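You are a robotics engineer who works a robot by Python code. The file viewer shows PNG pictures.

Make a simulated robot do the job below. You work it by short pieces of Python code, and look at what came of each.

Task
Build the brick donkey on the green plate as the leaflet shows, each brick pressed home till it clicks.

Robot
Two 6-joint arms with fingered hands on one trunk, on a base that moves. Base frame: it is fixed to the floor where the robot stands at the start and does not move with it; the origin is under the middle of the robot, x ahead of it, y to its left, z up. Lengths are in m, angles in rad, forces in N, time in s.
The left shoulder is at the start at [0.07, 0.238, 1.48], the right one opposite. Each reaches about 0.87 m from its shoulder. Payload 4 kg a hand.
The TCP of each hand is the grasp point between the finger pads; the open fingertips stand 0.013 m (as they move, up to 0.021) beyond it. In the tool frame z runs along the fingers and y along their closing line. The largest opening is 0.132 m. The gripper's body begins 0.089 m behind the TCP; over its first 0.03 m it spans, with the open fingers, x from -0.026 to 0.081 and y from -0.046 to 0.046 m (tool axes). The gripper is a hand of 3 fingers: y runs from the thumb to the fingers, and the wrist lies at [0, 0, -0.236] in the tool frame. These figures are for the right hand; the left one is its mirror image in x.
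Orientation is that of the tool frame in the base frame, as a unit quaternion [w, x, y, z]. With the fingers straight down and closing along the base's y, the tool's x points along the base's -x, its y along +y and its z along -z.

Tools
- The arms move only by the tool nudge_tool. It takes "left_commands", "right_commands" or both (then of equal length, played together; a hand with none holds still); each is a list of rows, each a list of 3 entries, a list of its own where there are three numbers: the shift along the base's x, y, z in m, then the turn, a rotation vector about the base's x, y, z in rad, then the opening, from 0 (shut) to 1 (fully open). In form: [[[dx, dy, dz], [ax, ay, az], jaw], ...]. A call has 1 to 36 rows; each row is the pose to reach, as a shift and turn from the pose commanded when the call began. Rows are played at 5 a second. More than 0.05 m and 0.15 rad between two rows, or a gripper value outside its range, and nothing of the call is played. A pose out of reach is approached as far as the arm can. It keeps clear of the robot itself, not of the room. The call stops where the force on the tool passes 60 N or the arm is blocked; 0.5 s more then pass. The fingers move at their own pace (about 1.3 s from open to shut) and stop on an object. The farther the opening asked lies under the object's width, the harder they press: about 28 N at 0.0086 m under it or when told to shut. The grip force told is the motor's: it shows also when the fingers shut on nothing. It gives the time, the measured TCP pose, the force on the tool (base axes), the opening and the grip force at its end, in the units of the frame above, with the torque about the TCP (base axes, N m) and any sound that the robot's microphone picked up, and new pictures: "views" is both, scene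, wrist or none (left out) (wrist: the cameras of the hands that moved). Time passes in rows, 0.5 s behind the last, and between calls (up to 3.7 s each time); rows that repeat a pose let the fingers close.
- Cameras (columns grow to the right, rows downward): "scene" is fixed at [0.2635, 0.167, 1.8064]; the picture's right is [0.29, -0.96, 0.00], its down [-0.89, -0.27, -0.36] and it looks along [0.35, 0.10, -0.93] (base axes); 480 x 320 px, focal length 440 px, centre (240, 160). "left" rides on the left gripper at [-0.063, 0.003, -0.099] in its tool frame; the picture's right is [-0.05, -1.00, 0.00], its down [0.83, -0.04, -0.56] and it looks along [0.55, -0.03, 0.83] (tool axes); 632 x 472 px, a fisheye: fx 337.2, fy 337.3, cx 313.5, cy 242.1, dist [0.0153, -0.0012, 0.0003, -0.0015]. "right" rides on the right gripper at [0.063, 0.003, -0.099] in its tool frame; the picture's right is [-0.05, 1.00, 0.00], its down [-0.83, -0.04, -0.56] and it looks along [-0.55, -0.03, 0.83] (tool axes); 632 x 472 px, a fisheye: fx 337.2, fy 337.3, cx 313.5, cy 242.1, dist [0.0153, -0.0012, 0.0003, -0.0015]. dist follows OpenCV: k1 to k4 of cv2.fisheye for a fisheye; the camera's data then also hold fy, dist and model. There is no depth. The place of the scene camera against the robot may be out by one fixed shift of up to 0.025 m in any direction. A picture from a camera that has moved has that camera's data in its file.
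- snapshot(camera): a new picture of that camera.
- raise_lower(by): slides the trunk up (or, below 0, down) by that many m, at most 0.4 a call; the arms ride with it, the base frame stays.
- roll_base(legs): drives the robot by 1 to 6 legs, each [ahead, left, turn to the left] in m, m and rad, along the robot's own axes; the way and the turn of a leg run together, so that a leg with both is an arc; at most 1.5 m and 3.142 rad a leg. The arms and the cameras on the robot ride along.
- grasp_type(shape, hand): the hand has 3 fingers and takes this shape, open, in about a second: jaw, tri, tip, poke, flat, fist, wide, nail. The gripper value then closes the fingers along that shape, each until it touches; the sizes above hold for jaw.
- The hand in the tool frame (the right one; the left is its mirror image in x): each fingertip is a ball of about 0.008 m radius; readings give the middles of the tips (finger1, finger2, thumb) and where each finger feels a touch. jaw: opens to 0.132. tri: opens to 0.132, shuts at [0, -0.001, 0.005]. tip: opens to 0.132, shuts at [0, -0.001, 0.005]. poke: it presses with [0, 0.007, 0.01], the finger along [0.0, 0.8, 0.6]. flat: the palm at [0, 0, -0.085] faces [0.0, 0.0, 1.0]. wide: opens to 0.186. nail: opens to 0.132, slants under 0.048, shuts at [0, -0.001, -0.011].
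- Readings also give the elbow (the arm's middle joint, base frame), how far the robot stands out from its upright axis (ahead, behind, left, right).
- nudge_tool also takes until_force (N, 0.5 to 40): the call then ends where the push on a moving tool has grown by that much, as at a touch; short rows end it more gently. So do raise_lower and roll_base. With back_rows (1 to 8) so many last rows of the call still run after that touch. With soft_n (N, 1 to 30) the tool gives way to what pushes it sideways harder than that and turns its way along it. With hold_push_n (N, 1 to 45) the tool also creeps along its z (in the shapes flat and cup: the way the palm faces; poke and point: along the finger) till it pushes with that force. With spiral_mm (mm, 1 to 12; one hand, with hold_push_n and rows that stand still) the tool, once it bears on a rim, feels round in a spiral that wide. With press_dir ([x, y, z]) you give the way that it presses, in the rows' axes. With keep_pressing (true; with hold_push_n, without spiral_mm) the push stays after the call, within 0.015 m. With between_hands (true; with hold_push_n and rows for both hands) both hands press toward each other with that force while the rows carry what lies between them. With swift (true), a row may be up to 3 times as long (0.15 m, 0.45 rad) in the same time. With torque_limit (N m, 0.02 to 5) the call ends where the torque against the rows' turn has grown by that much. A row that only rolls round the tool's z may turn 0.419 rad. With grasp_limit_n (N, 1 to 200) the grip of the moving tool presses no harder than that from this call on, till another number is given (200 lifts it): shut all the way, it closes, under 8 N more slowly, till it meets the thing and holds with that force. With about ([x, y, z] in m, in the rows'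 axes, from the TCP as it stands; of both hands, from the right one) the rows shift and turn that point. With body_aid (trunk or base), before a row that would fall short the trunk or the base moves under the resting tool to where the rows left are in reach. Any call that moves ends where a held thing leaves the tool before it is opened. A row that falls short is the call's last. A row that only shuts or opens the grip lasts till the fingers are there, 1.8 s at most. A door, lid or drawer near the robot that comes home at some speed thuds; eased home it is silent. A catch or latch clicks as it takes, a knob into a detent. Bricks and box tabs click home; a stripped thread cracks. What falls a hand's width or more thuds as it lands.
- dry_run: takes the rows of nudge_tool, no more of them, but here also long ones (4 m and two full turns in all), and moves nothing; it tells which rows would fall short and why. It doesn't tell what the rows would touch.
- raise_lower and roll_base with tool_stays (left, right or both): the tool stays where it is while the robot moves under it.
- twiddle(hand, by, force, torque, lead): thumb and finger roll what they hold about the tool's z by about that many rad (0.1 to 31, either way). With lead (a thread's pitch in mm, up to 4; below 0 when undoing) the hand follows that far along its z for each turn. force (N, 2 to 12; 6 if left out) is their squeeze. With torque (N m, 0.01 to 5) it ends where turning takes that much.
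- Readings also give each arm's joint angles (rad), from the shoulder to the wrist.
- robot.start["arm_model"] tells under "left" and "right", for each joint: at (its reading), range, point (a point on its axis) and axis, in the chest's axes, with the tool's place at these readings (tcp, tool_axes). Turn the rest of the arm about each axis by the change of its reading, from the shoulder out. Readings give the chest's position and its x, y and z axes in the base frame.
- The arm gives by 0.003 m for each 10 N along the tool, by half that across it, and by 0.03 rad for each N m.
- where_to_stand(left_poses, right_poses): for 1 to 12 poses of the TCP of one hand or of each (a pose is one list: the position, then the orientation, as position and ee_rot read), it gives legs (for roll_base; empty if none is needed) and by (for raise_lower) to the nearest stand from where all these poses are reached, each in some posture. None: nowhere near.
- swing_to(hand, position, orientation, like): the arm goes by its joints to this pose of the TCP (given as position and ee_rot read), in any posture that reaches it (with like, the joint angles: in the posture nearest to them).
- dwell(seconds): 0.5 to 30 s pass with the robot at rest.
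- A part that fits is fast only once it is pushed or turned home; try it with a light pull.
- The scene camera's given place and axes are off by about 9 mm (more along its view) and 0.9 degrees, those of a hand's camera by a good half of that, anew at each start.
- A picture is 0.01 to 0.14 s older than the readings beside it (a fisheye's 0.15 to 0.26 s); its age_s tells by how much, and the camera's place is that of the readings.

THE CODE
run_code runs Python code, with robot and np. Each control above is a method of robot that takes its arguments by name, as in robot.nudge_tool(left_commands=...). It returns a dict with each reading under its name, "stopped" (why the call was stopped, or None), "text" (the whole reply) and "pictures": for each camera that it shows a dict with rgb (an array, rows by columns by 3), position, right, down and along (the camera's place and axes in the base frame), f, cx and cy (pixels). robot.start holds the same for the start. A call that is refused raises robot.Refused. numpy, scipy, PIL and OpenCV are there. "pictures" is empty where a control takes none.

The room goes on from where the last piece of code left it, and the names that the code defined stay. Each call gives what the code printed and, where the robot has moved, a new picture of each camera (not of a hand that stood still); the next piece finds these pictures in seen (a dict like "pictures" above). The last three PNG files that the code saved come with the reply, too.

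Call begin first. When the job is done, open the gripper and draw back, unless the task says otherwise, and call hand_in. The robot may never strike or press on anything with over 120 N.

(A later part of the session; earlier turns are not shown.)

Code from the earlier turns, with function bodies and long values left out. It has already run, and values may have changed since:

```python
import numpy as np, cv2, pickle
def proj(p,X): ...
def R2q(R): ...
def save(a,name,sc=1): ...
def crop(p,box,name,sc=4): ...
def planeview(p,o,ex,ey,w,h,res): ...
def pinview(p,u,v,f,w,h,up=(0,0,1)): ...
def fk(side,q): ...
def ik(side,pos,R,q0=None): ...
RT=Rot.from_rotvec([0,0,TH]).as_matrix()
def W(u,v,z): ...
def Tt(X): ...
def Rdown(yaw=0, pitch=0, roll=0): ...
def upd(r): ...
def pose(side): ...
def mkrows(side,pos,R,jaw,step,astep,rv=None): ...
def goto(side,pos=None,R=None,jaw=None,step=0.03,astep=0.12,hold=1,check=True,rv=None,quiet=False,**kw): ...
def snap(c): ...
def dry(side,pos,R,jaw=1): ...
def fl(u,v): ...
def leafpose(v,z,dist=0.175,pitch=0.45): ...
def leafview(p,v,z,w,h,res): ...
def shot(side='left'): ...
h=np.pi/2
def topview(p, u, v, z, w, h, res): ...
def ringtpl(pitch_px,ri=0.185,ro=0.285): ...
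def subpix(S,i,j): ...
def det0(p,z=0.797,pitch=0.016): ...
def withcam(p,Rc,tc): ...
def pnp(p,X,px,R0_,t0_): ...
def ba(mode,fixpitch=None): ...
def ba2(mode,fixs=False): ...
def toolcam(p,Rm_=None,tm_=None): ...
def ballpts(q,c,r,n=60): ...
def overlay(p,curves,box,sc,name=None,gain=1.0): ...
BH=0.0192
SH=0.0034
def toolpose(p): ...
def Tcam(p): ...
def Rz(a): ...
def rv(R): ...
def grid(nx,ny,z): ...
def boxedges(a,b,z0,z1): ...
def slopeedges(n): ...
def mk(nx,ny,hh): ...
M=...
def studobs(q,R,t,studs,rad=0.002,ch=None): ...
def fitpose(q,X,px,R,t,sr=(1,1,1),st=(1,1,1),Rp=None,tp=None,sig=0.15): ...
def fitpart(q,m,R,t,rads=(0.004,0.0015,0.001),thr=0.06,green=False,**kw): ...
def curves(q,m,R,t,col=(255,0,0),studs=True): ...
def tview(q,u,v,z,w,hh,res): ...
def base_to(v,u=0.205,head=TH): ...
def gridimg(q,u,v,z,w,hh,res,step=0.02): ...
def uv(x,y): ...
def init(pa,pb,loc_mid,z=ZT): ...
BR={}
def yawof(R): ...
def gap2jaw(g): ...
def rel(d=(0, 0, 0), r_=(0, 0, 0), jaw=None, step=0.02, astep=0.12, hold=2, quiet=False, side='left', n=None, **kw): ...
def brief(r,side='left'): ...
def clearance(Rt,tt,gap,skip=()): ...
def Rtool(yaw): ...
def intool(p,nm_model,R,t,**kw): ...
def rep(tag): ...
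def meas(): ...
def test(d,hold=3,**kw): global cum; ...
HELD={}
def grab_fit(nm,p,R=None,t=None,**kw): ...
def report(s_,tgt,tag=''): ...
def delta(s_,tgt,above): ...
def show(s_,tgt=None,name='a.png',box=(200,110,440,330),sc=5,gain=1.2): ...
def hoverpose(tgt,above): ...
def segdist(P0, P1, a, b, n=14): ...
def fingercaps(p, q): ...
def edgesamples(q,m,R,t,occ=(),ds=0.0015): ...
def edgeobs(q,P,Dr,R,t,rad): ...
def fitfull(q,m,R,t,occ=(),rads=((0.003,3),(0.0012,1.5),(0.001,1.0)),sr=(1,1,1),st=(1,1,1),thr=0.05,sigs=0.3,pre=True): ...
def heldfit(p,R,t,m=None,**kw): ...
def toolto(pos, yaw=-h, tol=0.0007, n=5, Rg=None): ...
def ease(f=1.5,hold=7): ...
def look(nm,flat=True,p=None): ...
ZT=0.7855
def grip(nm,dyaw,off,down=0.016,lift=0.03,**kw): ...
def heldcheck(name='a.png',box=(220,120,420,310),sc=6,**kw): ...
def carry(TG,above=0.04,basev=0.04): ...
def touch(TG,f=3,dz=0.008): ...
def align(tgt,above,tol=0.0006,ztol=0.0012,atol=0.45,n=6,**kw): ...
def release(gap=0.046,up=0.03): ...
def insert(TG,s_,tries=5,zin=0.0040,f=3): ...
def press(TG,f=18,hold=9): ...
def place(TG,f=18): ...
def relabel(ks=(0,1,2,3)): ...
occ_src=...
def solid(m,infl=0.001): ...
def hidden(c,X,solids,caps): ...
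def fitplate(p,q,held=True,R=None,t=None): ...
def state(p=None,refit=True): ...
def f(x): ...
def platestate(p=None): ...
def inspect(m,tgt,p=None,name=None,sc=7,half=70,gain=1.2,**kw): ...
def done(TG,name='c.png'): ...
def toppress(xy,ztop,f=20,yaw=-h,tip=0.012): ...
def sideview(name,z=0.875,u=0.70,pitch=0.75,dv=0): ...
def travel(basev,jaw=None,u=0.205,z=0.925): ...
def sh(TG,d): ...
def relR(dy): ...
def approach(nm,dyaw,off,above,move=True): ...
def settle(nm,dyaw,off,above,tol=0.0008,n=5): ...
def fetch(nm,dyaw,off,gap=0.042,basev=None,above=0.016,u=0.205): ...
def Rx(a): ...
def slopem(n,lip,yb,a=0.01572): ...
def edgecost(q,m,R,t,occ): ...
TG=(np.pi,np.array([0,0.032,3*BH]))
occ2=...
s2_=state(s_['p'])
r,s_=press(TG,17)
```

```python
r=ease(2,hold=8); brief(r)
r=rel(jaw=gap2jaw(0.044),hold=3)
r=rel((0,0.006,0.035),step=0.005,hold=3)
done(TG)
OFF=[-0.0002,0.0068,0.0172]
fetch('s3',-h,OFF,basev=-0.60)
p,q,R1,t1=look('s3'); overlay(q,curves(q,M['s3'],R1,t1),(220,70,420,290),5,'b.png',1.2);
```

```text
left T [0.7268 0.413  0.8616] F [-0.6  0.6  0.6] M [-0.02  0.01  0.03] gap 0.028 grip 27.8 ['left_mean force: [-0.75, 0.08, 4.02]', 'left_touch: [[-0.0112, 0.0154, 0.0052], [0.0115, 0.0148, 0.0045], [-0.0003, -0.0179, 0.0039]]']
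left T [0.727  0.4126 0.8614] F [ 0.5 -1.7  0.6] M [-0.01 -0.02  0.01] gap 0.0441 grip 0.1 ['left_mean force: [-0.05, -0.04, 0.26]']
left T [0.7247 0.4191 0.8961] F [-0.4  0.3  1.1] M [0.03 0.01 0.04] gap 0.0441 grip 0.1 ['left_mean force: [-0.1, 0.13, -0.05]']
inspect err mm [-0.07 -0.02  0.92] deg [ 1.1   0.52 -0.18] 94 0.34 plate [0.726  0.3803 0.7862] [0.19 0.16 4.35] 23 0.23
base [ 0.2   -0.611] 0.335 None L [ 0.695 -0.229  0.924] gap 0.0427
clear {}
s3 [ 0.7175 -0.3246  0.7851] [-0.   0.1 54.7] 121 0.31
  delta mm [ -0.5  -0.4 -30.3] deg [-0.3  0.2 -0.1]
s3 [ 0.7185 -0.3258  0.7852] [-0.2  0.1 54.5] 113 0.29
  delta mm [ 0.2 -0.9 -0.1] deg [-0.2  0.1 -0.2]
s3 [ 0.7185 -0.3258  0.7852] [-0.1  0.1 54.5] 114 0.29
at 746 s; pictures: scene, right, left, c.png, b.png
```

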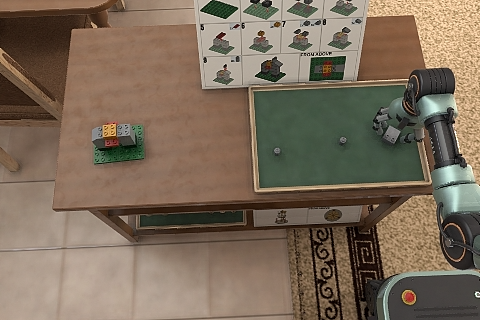

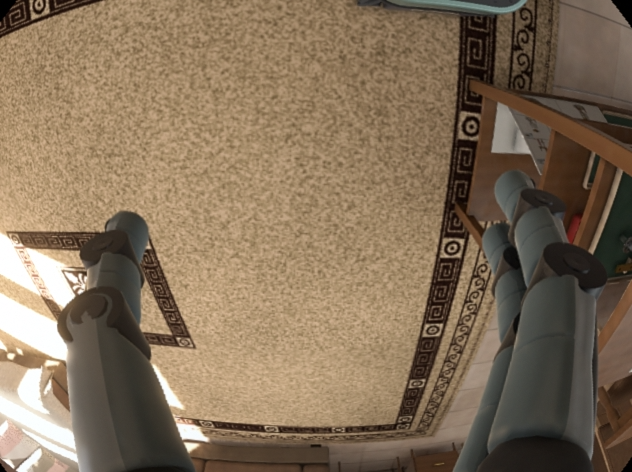

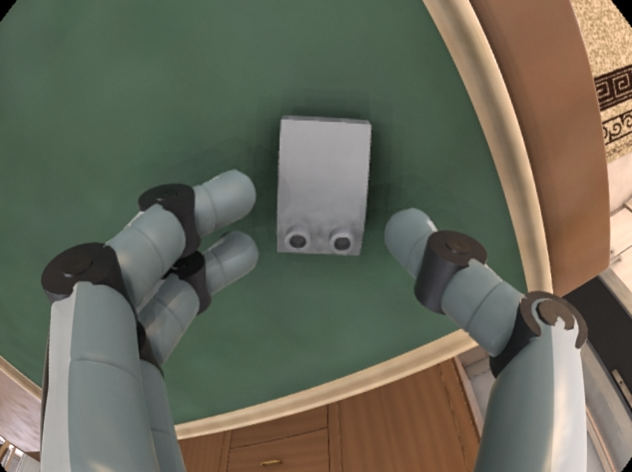

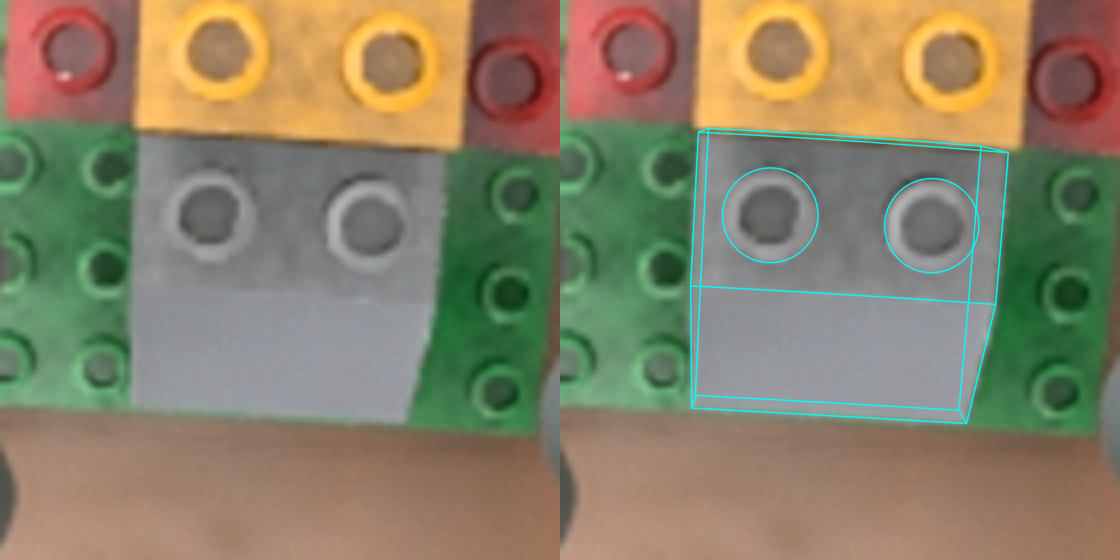

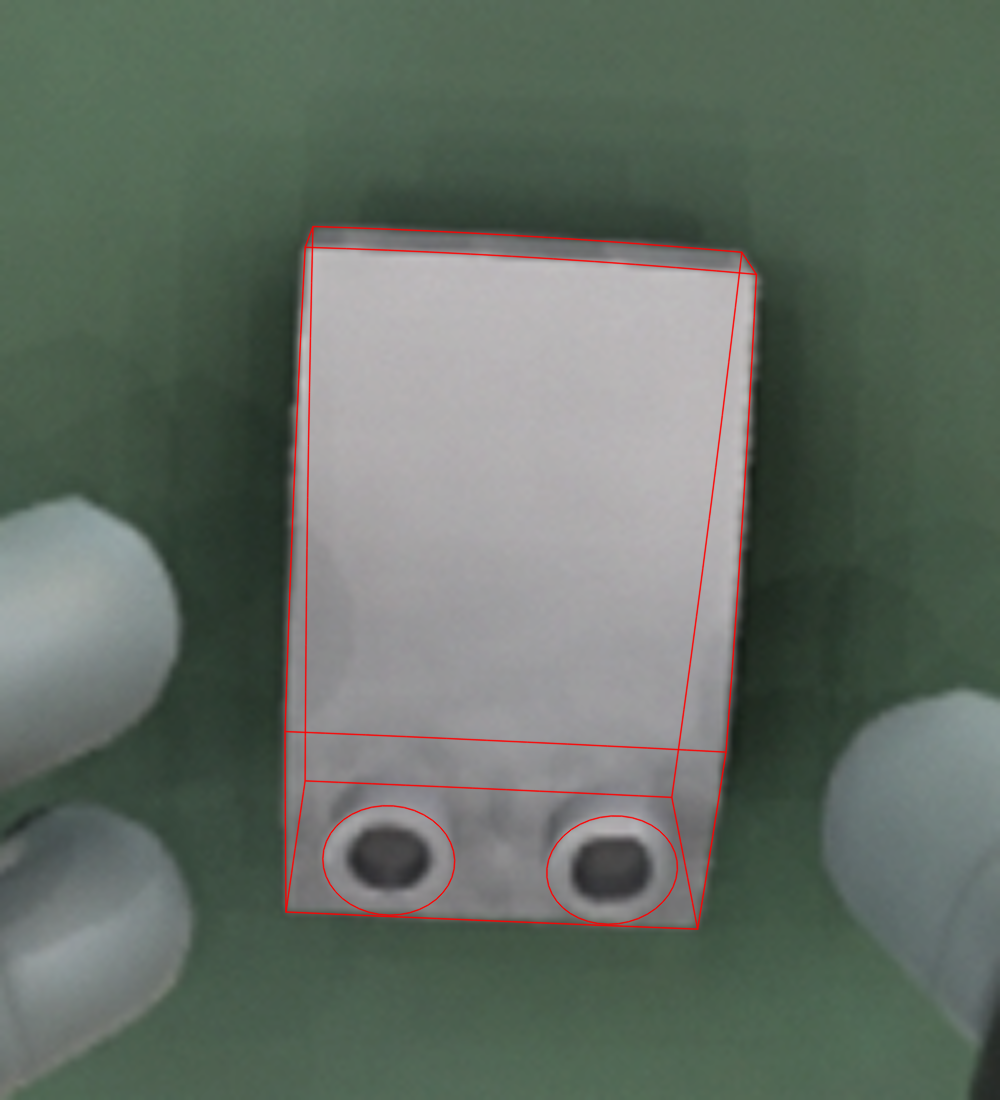

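```python
G=grip('s3',-h,OFF); G=heldcheck(name='b.png',box=(220,90,420,320),sc=4)
assert abs(HELD['t'][2]-0.0172)<0.002
del BR['s3']
TG=(0.0,np.array([0,-0.040,4*BH]))
carry(sh(TG,(0,-0.005,0)),above=0.025)
s_=align(sh(TG,(0,-0.003,0)),0.014,tol=0.001,n=3)
TB=sh(TG,(0,-0.0002,0.0002))
s_=align(sh(TG,(0,-0.0015,0)),0.0075,tol=0.001,n=3)
s_=align(sh(TG,(0,-0.0004,0)),0.0065,n=5)
s_=touch(TB); show(s_,TG,box=(200,70,440,360),sc=4)
```

```text
left T [ 0.7124 -0.3214  0.7995] F [ 0.4 -0.4  0. ] M [0.   0.   0.02] gap 0.0426 grip 0.1 ['left_mean force: [0.02, 0.28, 0.1]']
s3 [ 0.7183 -0.3253  0.7848] [-0.1  0.  54.6] 112 0.24
  delta mm [ 0.1 -0.6  1.5] deg [-0.3  0.2 -0.2]
s3 [ 0.7196 -0.3252  0.7853] [-0.2 -0.  54.6] 113 0.28
  delta mm [ 0.5 -1.2  0.7] deg [ 0.3  0.1 -0.2]
s3 [ 0.718  -0.326   0.7848] [-0.1  0.  54.5] 112 0.29
  delta mm [ 0.2  0.3 -0.5] deg [0.4 0.1 0.3]
left T [ 0.7122 -0.3224  0.8022] F [-0.2  0.4  0.6] M [ 0.02 -0.02 -0.03] gap 0.0279 grip 27.9 ['left_mean force: [-0.01, 0.11, 0.12]', 'left_touch: [[-0.0122, 0.0159, 0.0046], [0.0113, 0.0152, 0.0054], [-0.0005, -0.0158, 0.003]]']
left T [ 0.7149 -0.3225  0.8333] F [-0.2  0.5 -0.2] M [-0.02 -0.    0.03] gap 0.0279 grip 27.6 ['left_mean force: [0.26, -0.32, 0.03]', 'left_touch: [[-0.0119, 0.0163, 0.0054], [0.0113, 0.0146, 0.0052], [-0.0002, -0.016, 0.0024]]']
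in hand [-6.9  -0.46 16.84] tilt [0.83 0.29 0.  ] yaw 88.61 76 0.22
in hand [-6.89 -0.48 16.85] tilt [0.94 0.42 0.  ] yaw 88.56 76 0.23
base [0.202 0.024] 0.332 None L [0.696 0.318 0.926] gap 0.0283
left T [0.7319 0.3416 0.9042] F [-0.7 -0.1 -0.1] M [0.   0.01 0.  ] gap 0.0283 grip 27.9 ['left_mean force: [0.25, 0.25, -0.12]', 'left_touch: [[-0.0124, 0.0161, 0.0052], [0.0108, 0.0141, 0.0051], [-0.0006, -0.016, 0.0027]]']
align err mm [-0.05 -0.06 24.45] deg [-1.17 -0.27 -0.19] | hand [-7.02 -0.52 16.86] 74 0.26 | plate [0.7273 0.3774 0.7864] 4.52 10 0.12
align err mm [ 0.15 -2.3  14.58] deg [0.06 0.   0.06] | hand [-6.98 -0.61 16.85] 89 0.23 | plate [0.7256 0.38   0.7867] 4.46 11 0.17
align err mm [-0.73  0.36 13.96] deg [ 0.07 -0.02  0.05] | hand [-6.93 -0.59 16.91] 73 0.27 | plate [0.7261 0.3796 0.7865] 4.46 12 0.19
align err mm [-0.73 -1.17 13.99] deg [ 0.07 -0.06  0.01] | hand [-6.96 -0.58 16.88] 76 0.25 | plate [0.7261 0.3796 0.7865] 4.47 12 0.18
align err mm [ 0.45 -1.    8.86] deg [ 0.12 -0.1   0.13] | hand [-7.   -0.56 16.83] 90 0.24 | plate [0.726  0.3799 0.7863] 4.38 11 0.13
align err mm [ 0.33 -1.4   7.81] deg [ 0.14 -0.07  0.14] | hand [-7.   -0.57 16.83] 89 0.26 | plate [0.7259 0.3801 0.7872] 4.41 11 0.18
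align err mm [ 0.33 -2.48  7.79] deg [ 0.11 -0.07  0.15] | hand [-6.99 -0.57 16.83] 89 0.26 | plate [0.7259 0.3801 0.7872] 4.42 11 0.19
align err mm [ 0.26 -1.02  6.98] deg [0.14 0.02 0.08] | hand [-7.01 -0.61 16.82] 87 0.3 | plate [0.7262 0.3795 0.7866] 4.46 11 0.16
align err mm [-0.87  0.36  6.4 ] deg [ 0.21 -0.02  0.07] | hand [-6.95 -0.61 16.86] 74 0.22 | plate [0.7255 0.38   0.7857] 4.44 11 0.17
align err mm [-0.01 -0.21  6.68] deg [0.17 0.02 0.11] | hand [-6.94 -0.6  16.86] 74 0.26 | plate [0.7263 0.3794 0.7863] 4.42 12 0.15
left T [0.7295 0.3464 0.8835] F [ 0.2  0.5 -0.8] M [0.   0.03 0.03] gap 0.0283 grip 27.8 ['left_touch: [[-0.0118, 0.0161, 0.0049], [0.0112, 0.0147, 0.0051], [0.0002, -0.0156, 0.0033]]', "stopped in row 8 (left hand): the force on the tool changed by as much as was asked; the commanded pose now lies on the row's line, as far along as the tool got"]
touch err mm [-0.14 -0.17  3.05] deg [ 0.49 -0.06 -0.12] | hand [-7.01 -0.62 16.83] 87 0.36 | plate [0.7257 0.3793 0.7866] 4.55 11 0.16
at 774 s; pictures: scene, right, left, b.png, a.png
```

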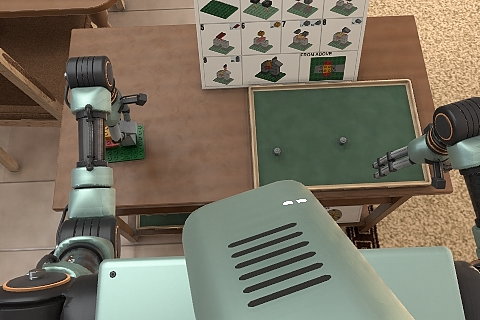

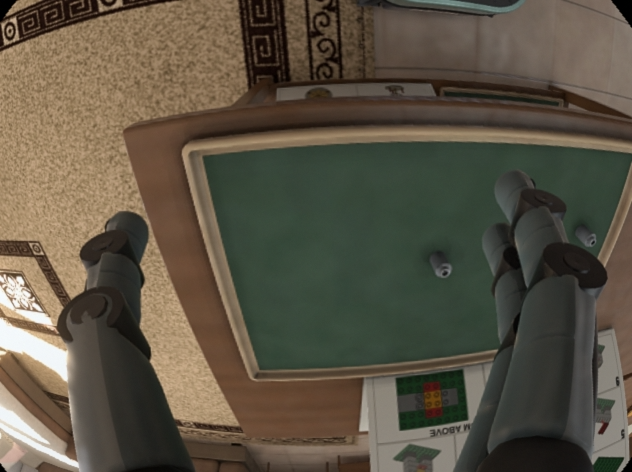

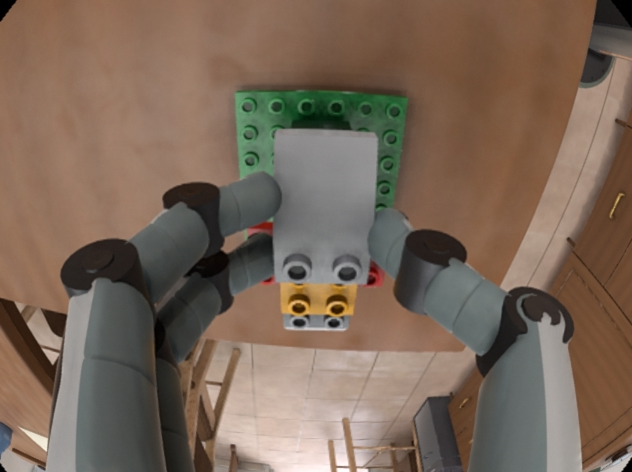

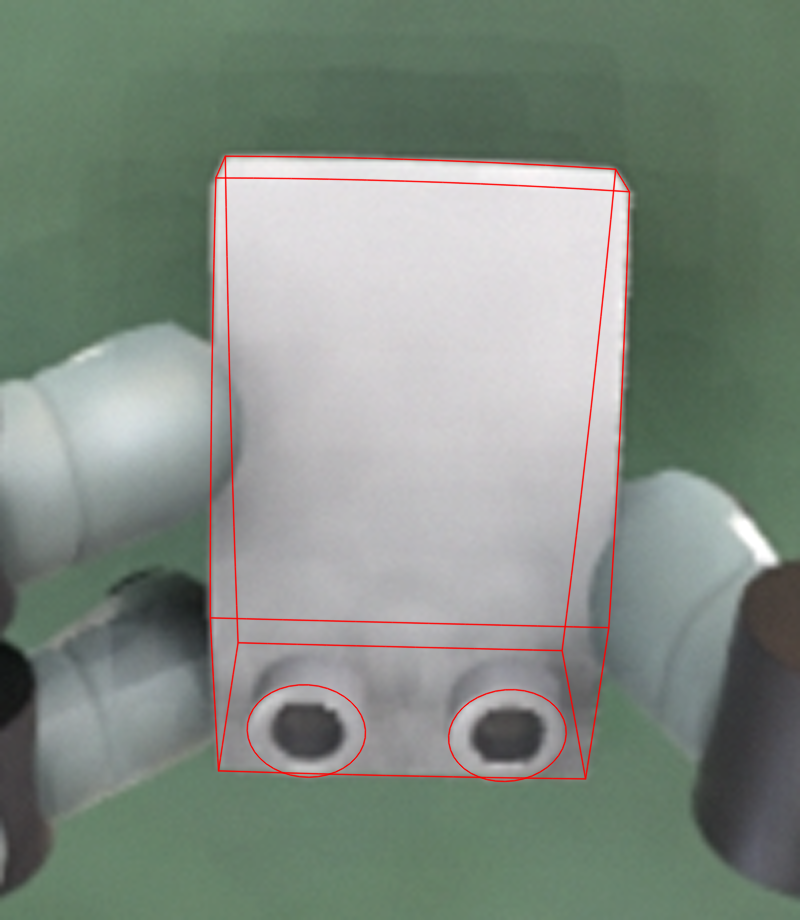

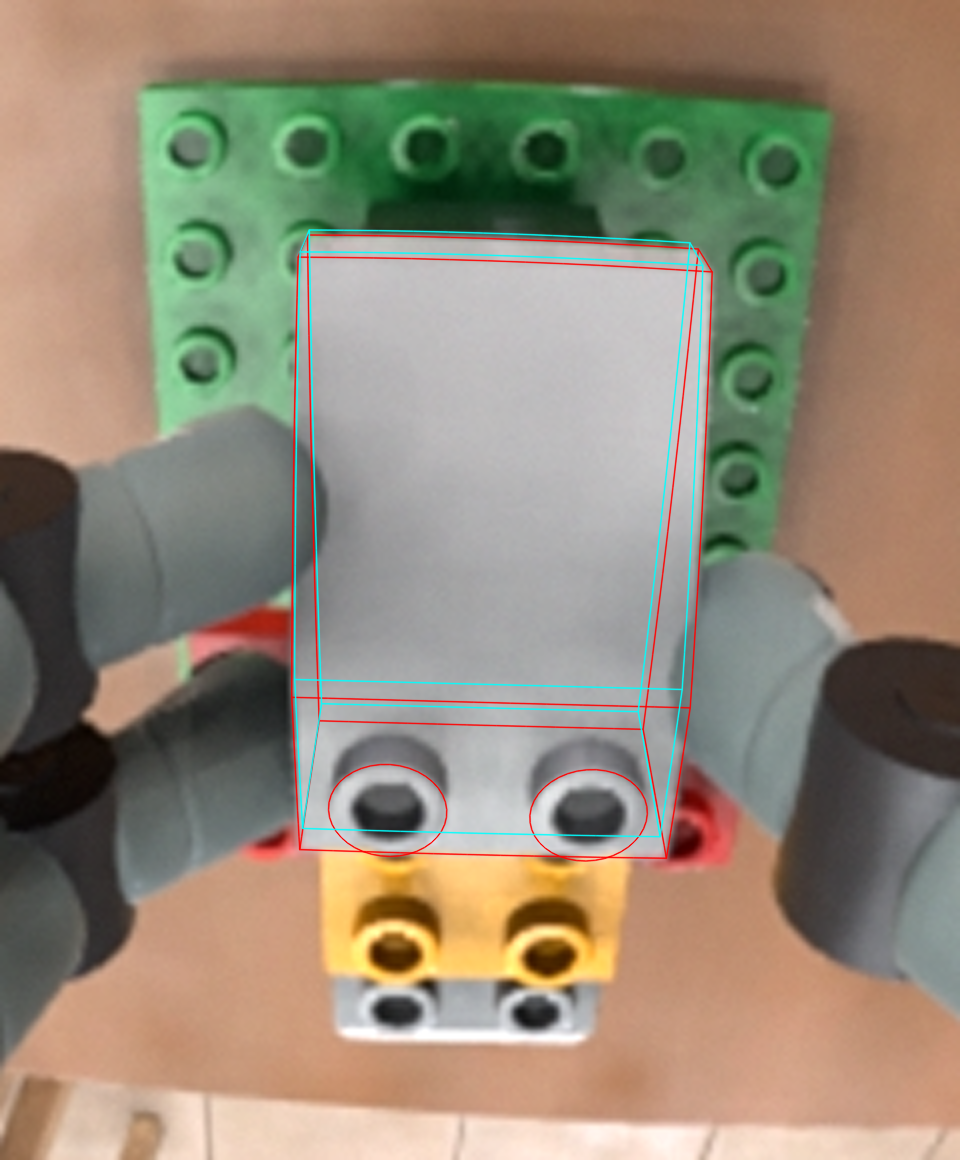

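```python
r,s_=press(TG,18)
if 'click' in r['text']:
    release(gap=0.046,up=0.03); done(TG,None)
    sideview('a.png',z=0.915,u=0.69,pitch=0.7)
```

```text
left T [0.7297 0.3458 0.8787] F [-4.1  1.9 19.2] M [-0.04  0.08  0.  ] gap 0.0289 grip 28.2 ['left_mean force: [-2.6, 0.07, 14.55]', 'left_touch: [[-0.0125, 0.0152, 0.0044], [0.0106, 0.015, 0.0043], [-0.0006, -0.0161, 0.0037]]', 'heard: click']
pressed err mm [-0.13 -0.24  0.01] deg [-0.09  0.04 -0.33] | hand [-7.03 -0.83 15.7 ] 88 0.27 | plate [0.7261 0.3787 0.7864] 4.69 13 0.14
left T [0.7304 0.3448 0.8796] F [-0.1  0.8  2.6] M [-0.02 -0.03 -0.01] gap 0.0287 grip 28.0 ['left_mean force: [-0.98, 0.64, 4.05]', 'left_touch: [[-0.0128, 0.0158, 0.0037], [0.0107, 0.015, 0.0052], [0.0002, -0.0159, 0.0028]]']
left T [0.7293 0.3452 0.8782] F [ 0.4 -0.  -0.1] M [-0.   -0.04  0.02] gap 0.0461 grip 0.0 ['left_mean force: [-0.05, 0.31, 0.97]']
left T [0.7297 0.3458 0.9094] F [-0.2 -0.3 -0.2] M [-0.01  0.03 -0.04] gap 0.0461 grip 0.1 ['left_mean force: [-0.02, -0.36, -0.08]']
inspect err mm [-0.29 -0.36  0.36] deg [-1.09  0.87  0.2 ] 112 0.31 plate [0.7258 0.3794 0.7869] [0.18 0.21 4.73] 21 0.16
at 786 s; pictures: scene, left, a.png, o_a.png
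```

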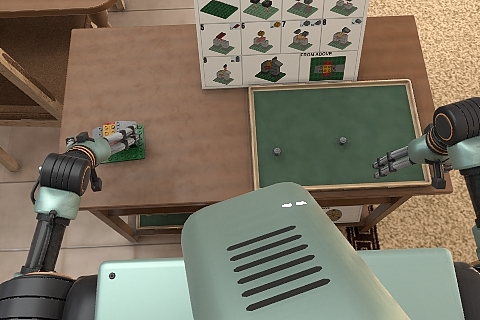

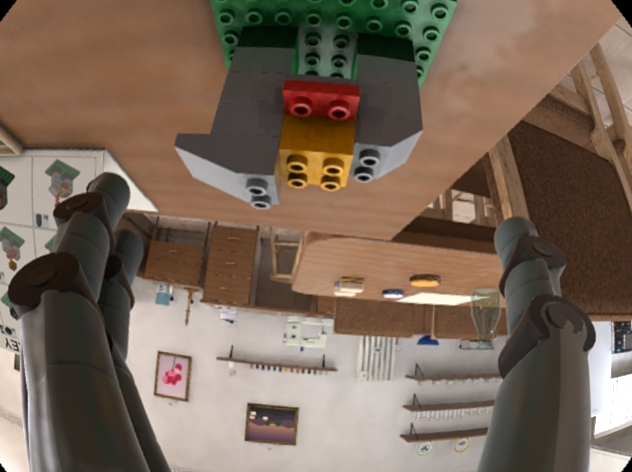

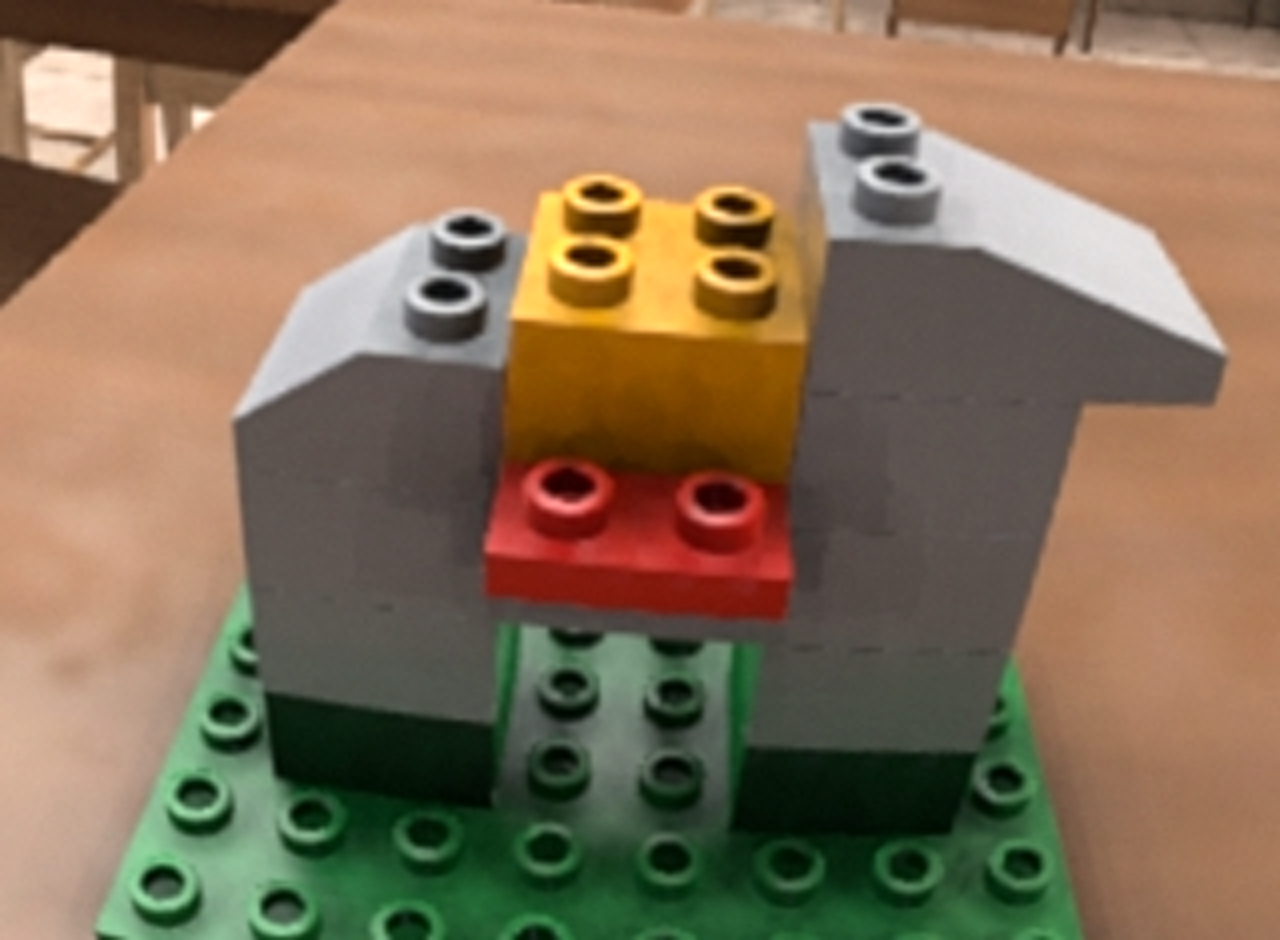

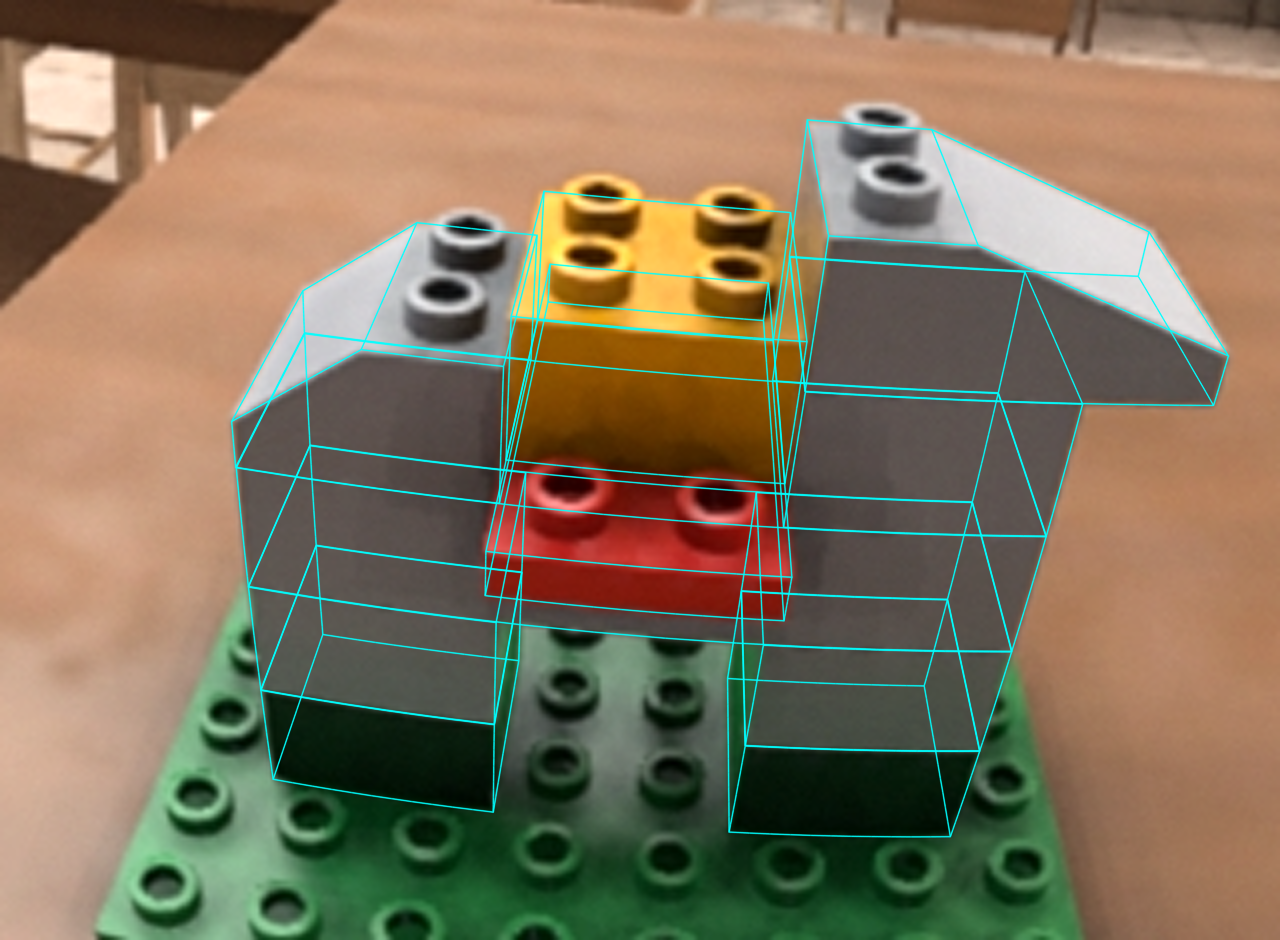

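```python
goto('left',W(0.69,0.33,0.925),Rdown(-np.pi,0.3),quiet=True,hold=0)
travel(-0.49,jaw=gap2jaw(0.05))
m,R,t=BR['rnd2']
RV=[]
goto('left',W(t[0],t[1],0.87),Rdown(-np.pi),hold=0,quiet=True)
goto('left',W(t[0],t[1],0.83),Rdown(-np.pi),hold=3,quiet=True); RV.append(shot())
goto('left',W(t[0],t[1],0.825),Rdown(-np.pi,0.55),hold=3,quiet=True); RV.append(shot())
goto('left',W(t[0],t[1],0.825),Rdown(-h),hold=3,quiet=True); RV.append(shot())
ims=[]
for p in RV:
    q=Tcam(p); R1,t1,inf=fitpart(q,M['rnd'],np.eye(3),np.r_[t[:2],ZT],rads=(0.005,0.002),sr=(.001,.001,.001),st=(.01,.01,.0003)); print(np.round(t1,4))
    c=np.round(proj(q,t1+[0,0,.012])).astype(int); box=(c[0]-35,c[1]-48,c[0]+35,c[1]+48)
    ims.append(np.vstack([overlay(q,[],box,6,None,1.2),overlay(q,curves(q,M['rnd'],R1,t1),box,6,None,1.2)]))
save(np.hstack(ims),'a.png')
```

```text
base [ 0.205 -0.483] 0.343 None L [ 0.693 -0.177  0.928] gap 0.0503
[ 0.7048 -0.1968  0.7855]
[ 0.7048 -0.197   0.7855]
[ 0.7051 -0.1971  0.7855]
at 805 s; pictures: scene, right, left, a.png
```

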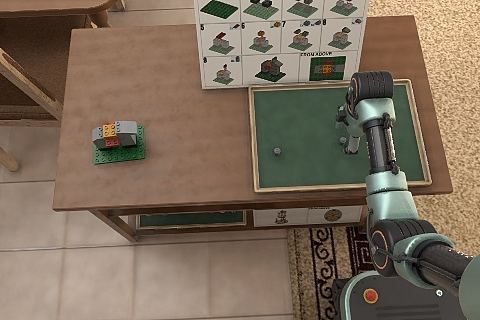

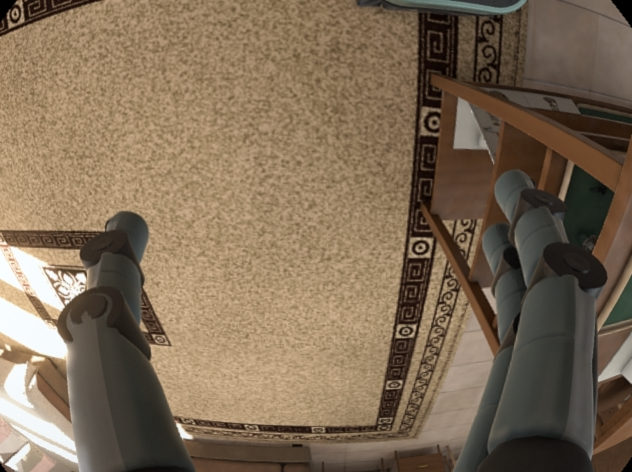

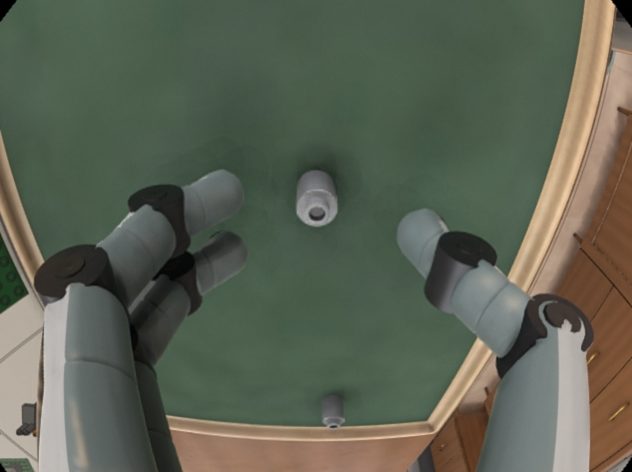

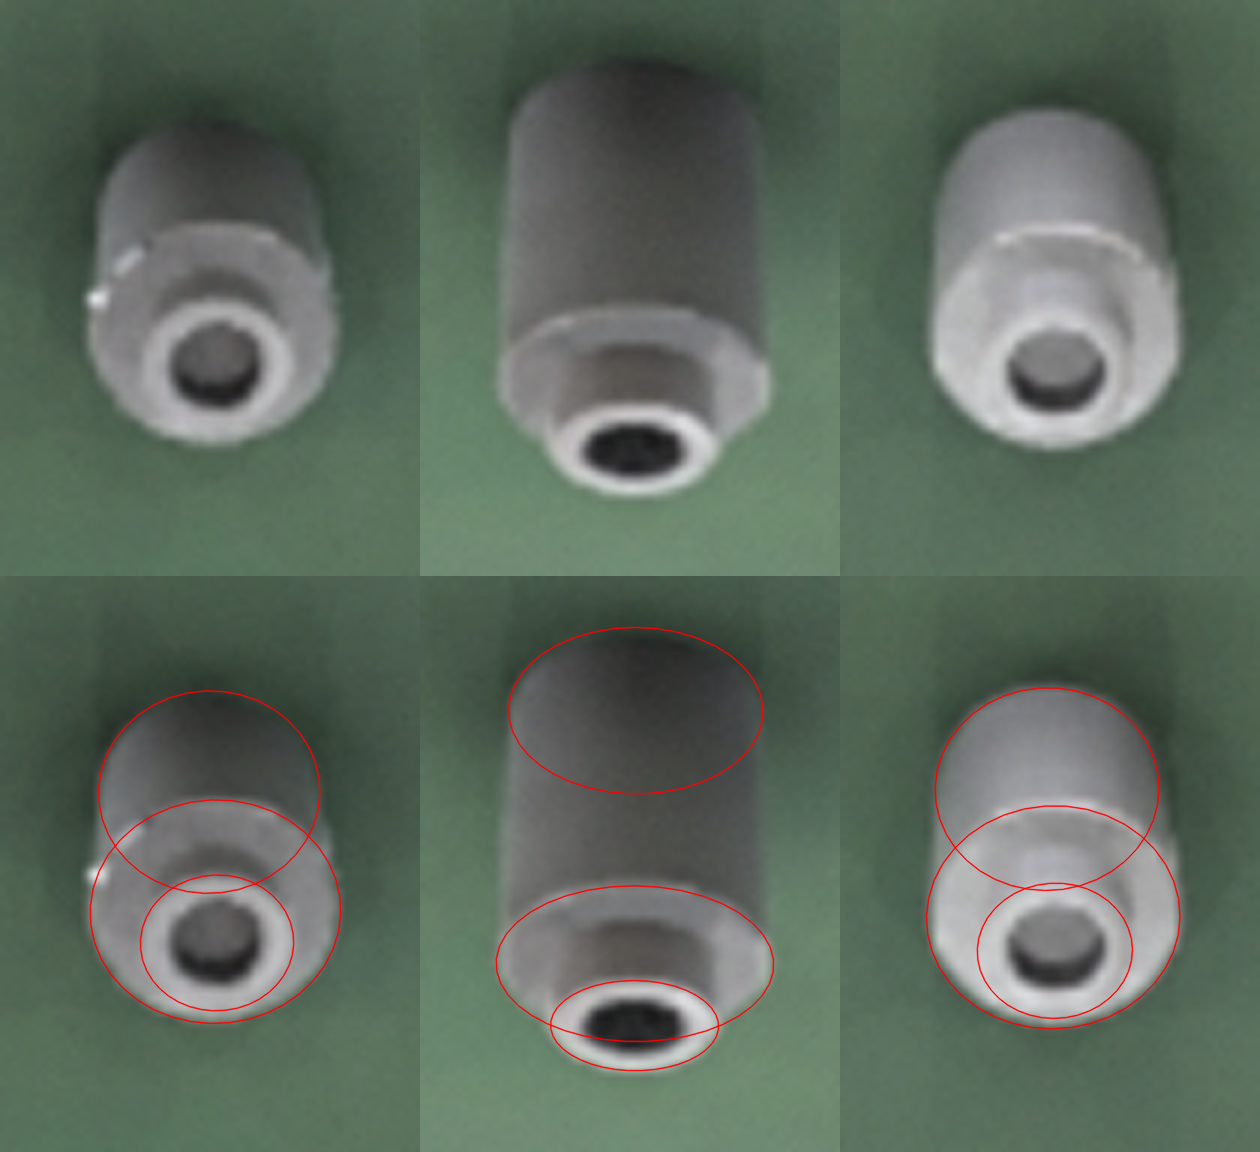

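```python
if '_edgesamples_box' not in globals(): _edgesamples_box=edgesamples
RND=dict(R=0.0078,ri=0.0029,z1=BH)
def edgesamples(q,m,R,t,occ=(),ds=0.0015):
    if 'circ' not in m: return _edgesamples_box(q,m,R,t,occ,ds)
    c=R.T@(q['position']-t); az=np.arctan2(c[1],c[0]); r_=RND['R']; half=np.arccos(min(r_/np.hypot(c[0],c[1]),1))
    def circ(th,r,z): return np.c_[r*np.cos(th),r*np.sin(th),z+0*th],np.c_[-np.sin(th),np.cos(th),0*th]
    parts=[circ(np.linspace(0,2*np.pi,36,endpoint=False),r_,RND['z1']),circ(az+np.linspace(-half,half,16),r_,0.0001)]
    for sg in (-1,1):
        z=np.linspace(0.002,BH-0.002,8); a=az+sg*half; parts.append((np.c_[r_*np.cos(a)+0*z,r_*np.sin(a)+0*z,z],np.tile([0,0,1.],(8,1))))
    P=np.vstack([a for a,b in parts]); Dr=np.vstack([b for a,b in parts])
    ok=segdist(c,P,np.array([0,0,BH+0.002]),np.array([0,0,BH+SH]),2)>0.0053
    Pi,Di=circ(np.linspace(0,2*np.pi,16,endpoint=False),RND['ri'],BH+SH)
    P=np.vstack([P[ok],Pi]); Dr=np.vstack([Dr[ok],Di]); ok=np.ones(len(P),bool)
    for a,b,rr in occ: ok&=segdist(c,P,R.T@(a-t),R.T@(b-t))>rr
    for so in OTHERS: ok&=~hidden(q['position'],P@R.T+t,[so],[])
    return P[ok],Dr[ok]
OTHERS=[]
M['rnd']['circ']=[(0.0078,BH),(0.0078,0.0)]
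for R_ in (0.0076,0.0077,0.0078,0.0079):
  for ri in (0.0028,0.0029,0.003):
    RND.update(R=R_,ri=ri); out=[]
    for p in RV:
        q=Tcam(p); R1,t1,inf=fitpart(q,M['rnd'],np.eye(3),np.r_[t[:2],ZT],rads=(0.005,0.002),sr=(.001,.001,.001),st=(.01,.01,.0003))
        R1,t1,inf=fitfull(q,M['rnd'],R1,t1,sr=(.1,.1,.001),st=(.01,.01,.01))
        out.append((np.round((t1-[0.7049,-0.197,ZT])*1000,1).tolist(),np.round(rv(R1)[:2],1).tolist(),inf['rms']))
    print(R_,ri,out)
```

```text
0.0076 0.0028 [([-1.2, 0.0, 2.8], [0.2, -1.4], 0.32), ([-0.7, -0.2, 1.0], [-0.1, -2.8], 0.46), ([0.3, -1.4, 2.2], [0.7, -0.1], 0.29)]
0.0076 0.0029 [([-1.2, 0.0, 2.6], [0.3, -1.2], 0.31), ([-0.3, -0.2, 0.6], [-0.1, -2.7], 0.39), ([0.2, -1.3, 1.9], [0.4, -0.0], 0.27)]
0.0076 0.003 [([-1.1, 0.1, 2.5], [0.3, -1.3], 0.26), ([-0.1, -0.2, 0.4], [-0.1, -2.6], 0.32), ([0.2, -1.0, 1.0], [-0.3, -0.1], 0.29)]
0.0077 0.0028 [([-0.6, 0.1, 1.5], [0.2, -1.2], 0.33), ([-0.1, -0.1, 0.5], [0.1, -2.4], 0.41), ([0.2, -0.8, 0.8], [0.4, -0.2], 0.32)]
0.0077 0.0029 [([-0.6, 0.1, 1.2], [0.2, -1.1], 0.34), ([0.1, -0.1, 0.2], [-0.0, -2.3], 0.46), ([0.2, -0.7, 0.6], [0.2, -0.0], 0.3)]
0.0077 0.003 [([-0.5, 0.1, 1.1], [0.3, -1.0], 0.28), ([0.4, -0.1, -0.0], [0.0, -2.2], 0.35), ([0.1, -0.4, -0.2], [-0.4, -0.1], 0.24)]
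0.0078 0.0028 [([0.0, 0.2, -0.1], [0.2, -0.9], 0.29), ([0.4, -0.0, 0.1], [0.3, -2.1], 0.37), ([0.1, -0.2, -0.4], [0.3, -0.3], 0.3)]
0.0078 0.0029 [([0.1, 0.2, -0.2], [0.2, -0.8], 0.3), ([0.6, -0.0, -0.1], [0.2, -1.9], 0.37), ([0.1, -0.0, -0.9], [-0.3, -0.2], 0.29)]
0.0078 0.003 [([0.1, 0.2, -0.3], [0.3, -0.7], 0.29), ([0.9, -0.0, -0.4], [0.2, -1.9], 0.31), ([0.1, 0.2, -1.5], [-0.7, -0.1], 0.22)]
0.0079 0.0028 [([0.7, 0.2, -1.5], [0.2, -0.8], 0.29), ([1.0, 0.1, -0.4], [0.4, -1.7], 0.34), ([0.1, 0.4, -1.8], [0.1, -0.3], 0.29)]
0.0079 0.0029 [([0.7, 0.2, -1.6], [0.2, -0.6], 0.29), ([1.2, 0.1, -0.7], [0.4, -1.5], 0.43), ([0.1, 0.5, -2.0], [-0.3, -0.2], 0.3)]
0.0079 0.003 [([0.7, 0.2, -1.7], [0.3, -0.5], 0.32), ([1.5, 0.1, -0.9], [0.3, -1.5], 0.26), ([0.0, 0.8, -2.7], [-0.9, -0.1], 0.23)]
at 805 s; pictures: none, as the robot has not moved
```

```python
RND.update(R=0.00775,ri=0.003); M['rnd']['circ']=[(0.00775,BH),(0.00775,0.0)]
def look(nm,flat=True,p=None):
    p=p or shot(); q=Tcam(p); m,R,t=BR[nm]
    t=np.r_[t[:2],ZT]; R=np.eye(3)
    R1,t1,inf=fitpart(q,M[m],R,t,rads=(0.005,0.002),sr=(.003,.003,.001),st=(.01,.01,.0005))
    R1,t1,inf=fitfull(q,M[m],R1,t1,occ=fingercaps(p,q),pre=False,sr=(.003,.003,.001),st=(.01,.01,.0006))
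    print(nm,np.round(t1,4),np.round(rv(R1),1),inf['n'],inf['rms'])
    BR[nm][1:]=[R1,t1]
    return p,q,R1,t1
PSI=np.radians(-200)
OFFR=-Rtool(PSI)@np.array([0,0.0027,0.0185])
m,R,t=BR['rnd2']; t=np.array([0.7049,-0.197,ZT]); BR['rnd2'][2]=t
goto('left',W(*(t+OFFR+[0,0,0.035])),RT@Rtool(PSI),jaw=gap2jaw(0.026),hold=3,quiet=True)
settle('rnd2',PSI,OFFR,0.018,n=3,tol=0.001)
rel((0,0,-0.018),step=0.002,until_force=2,hold=2)
settle('rnd2',PSI,OFFR,0.0,tol=0.0006)
r=rel(jaw=0.0,hold=6,grasp_limit_n=7.5); print(r['left_fingertips'])
p0=shot(); Rt,tt=toolpose(p0); m,R,t=BR['rnd2']; HELD.update(nm='rnd2',m=m,R=Rt.T@R,t=Rt.T@(t-tt)); print(HELD['t'])
crop(p0,(220,130,420,310),'a.png',6)
```

```text
rnd2 [ 0.7054 -0.1972  0.7859] [ 0.  -0.1  0. ] 70 0.38
  delta mm [  0.5  -0.6 -15.8] deg [-0.   0.   0.1]
rnd2 [ 0.7045 -0.1979  0.7858] [-0.1 -0.   0. ] 69 0.33
  delta mm [ 0.1  0.2 -0.6] deg [ 0.   0.1 -0.1]
left T [ 0.7062 -0.194   0.8046] F [-0.2  0.5 -0.2] M [-0.02  0.01  0.  ] gap 0.0263 grip 0.1 ['left_mean force: [-0.24, -0.13, 0.3]']
rnd2 [ 0.7043 -0.1973  0.7858] [-0.1  0.   0. ] 66 0.45
  delta mm [-0.6 -0.4 -0.4] deg [ 0.   0.  -0.1]
rnd2 [ 0.7048 -0.1975  0.7855] [-0.1  0.   0. ] 69 0.55
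  delta mm [0.9 0.1 0.2] deg [-0.  -0.  -0.1]
rnd2 [ 0.7051 -0.1965  0.7856] [-0.2  0.  -0. ] 71 0.48
  delta mm [ 0.6  0.2 -1. ] deg [-0.   0.  -0.1]
rnd2 [ 0.7051 -0.1981  0.7855] [-0.1 -0.   0. ] 71 0.45
  delta mm [-0.7 -0.3 -0.2] deg [ 0.1  0.  -0.1]
rnd2 [ 0.7046 -0.1969  0.7851] [-0.1 -0.  -0. ] 69 0.32
  delta mm [-0.4 -0.3 -1.1] deg [ 0.   0.  -0.1]
left T [ 0.7061 -0.1945  0.8034] F [0.9 0.3 0. ] M [ 0.01 -0.03  0.01] gap 0.0049 grip 5.8 ['left_mean force: [0.14, -0.02, 0.28]', 'left_touch: [[-0.0057, 0.007, 0.0055], [0.0067, 0.0074, 0.0061], [-0.0002, -0.0052, 0.0036]]']
[[-0.0121, 0.0094, 0.0043], [0.0119, 0.0122, 0.006], [0.0001, -0.0123, 0.0038]]
[0.00081594 0.00263603 0.01873129]
at 819 s; pictures: scene, left, a.png
```

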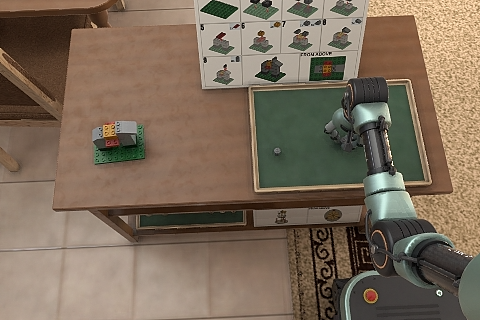

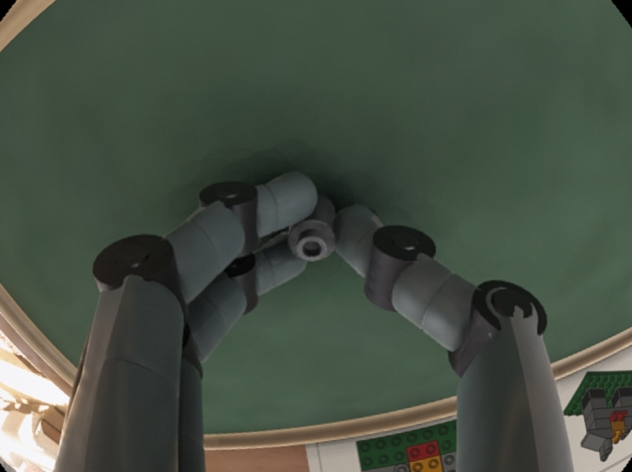

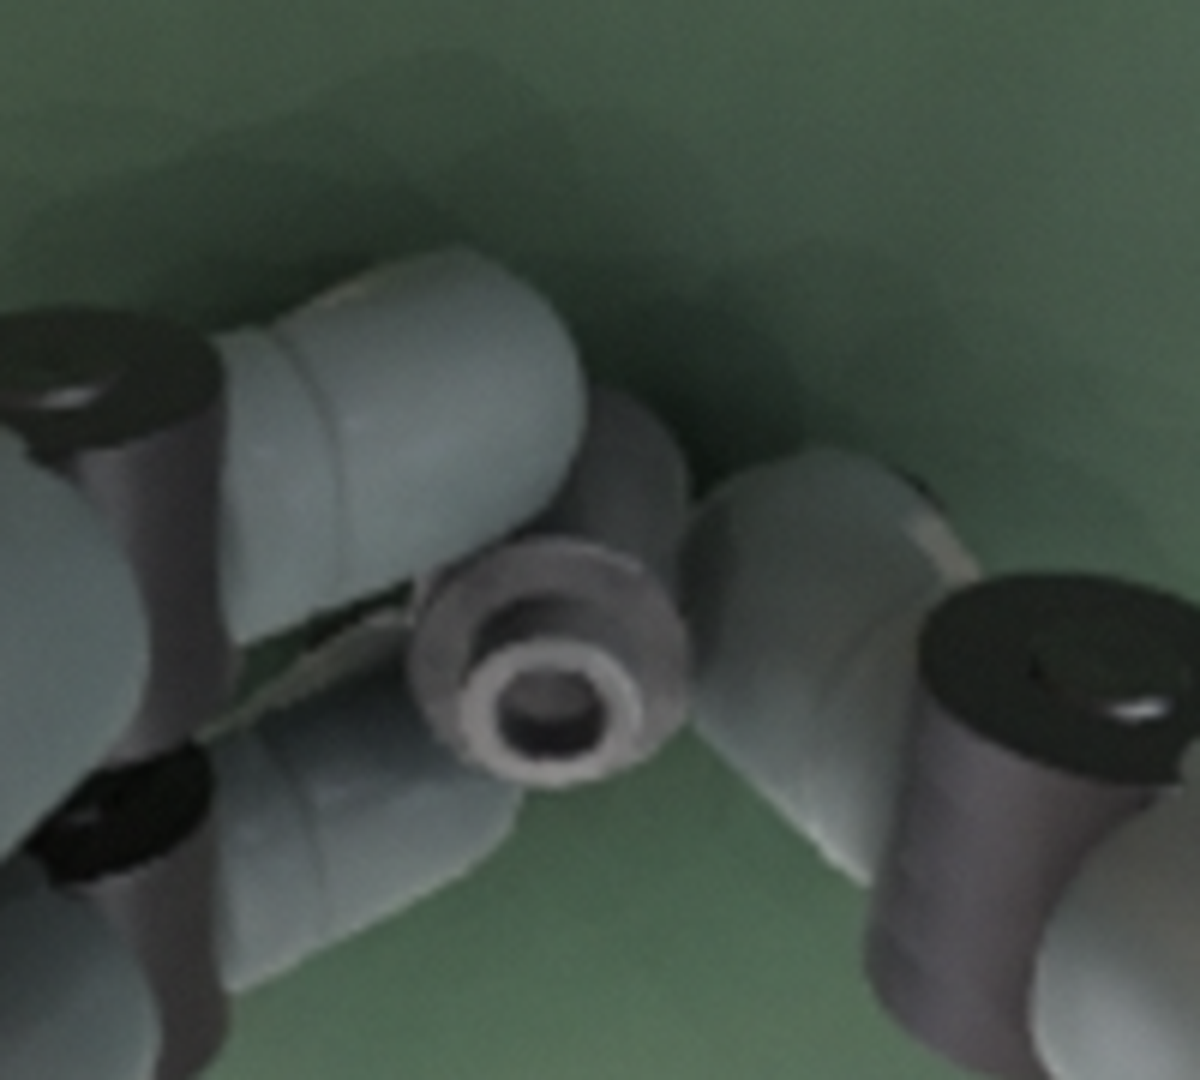

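```python
def rfit(p,R,t,sr=(.1,.1,.001),st=(.003,.003,.001)):
    q=toolcam(p); R,t,_=fitpart(q,M['rnd'],R,t,rads=(0.003,),sr=(.03,.03,.001),st=(.002,.002,.0003))
    return fitfull(q,M['rnd'],R,t,occ=fingercaps(p,q),pre=False,rads=((0.001,3),(0.001,2),(0.001,1.25),(0.001,1.0)),sr=sr,st=st)
def rshow(p,R_,t_,inf,name=None):
    print('in hand',np.round(t_*1000,2),'tilt',np.round(np.degrees(np.cross([0,0,-1],R_[:,2])),2),inf['n'],inf['rms'])
    return overlay(p,curves(toolcam(p),M['rnd'],R_,t_)+[(np.array([x,x+0.15]),(255,255,0)) for x in inf['px']],(275,180,355,280),8,name,1.7)
a=rshow(p0,*rfit(p0,HELD['R'],HELD['t']))
r=rel((0,0,0.012),step=0.002,hold=3)
p=shot(); R_,t_,inf=rfit(p,HELD['R'],HELD['t']); b=rshow(p,R_,t_,inf)
save(np.hstack([a,b]),'a.png')
```

```text
in hand [ 1.2   2.27 19.87] tilt [ 1.7  -1.53  0.  ] 39 0.27
left T [ 0.7052 -0.1948  0.815 ] F [-0.8  0.1  0.4] M [0.02 0.   0.  ] gap 0.0049 grip 4.4 ['left_mean force: [-0.01, -0.05, 0.32]', 'left_touch: [[-0.0057, 0.0066, 0.0047], [0.0072, 0.0082, 0.0064], [-0.0001, -0.0047, 0.004]]']
in hand [ 1.71  1.95 20.25] tilt [ 2.68 -1.1   0.  ] 38 0.32
at 821 s; pictures: scene, left, a.png
```

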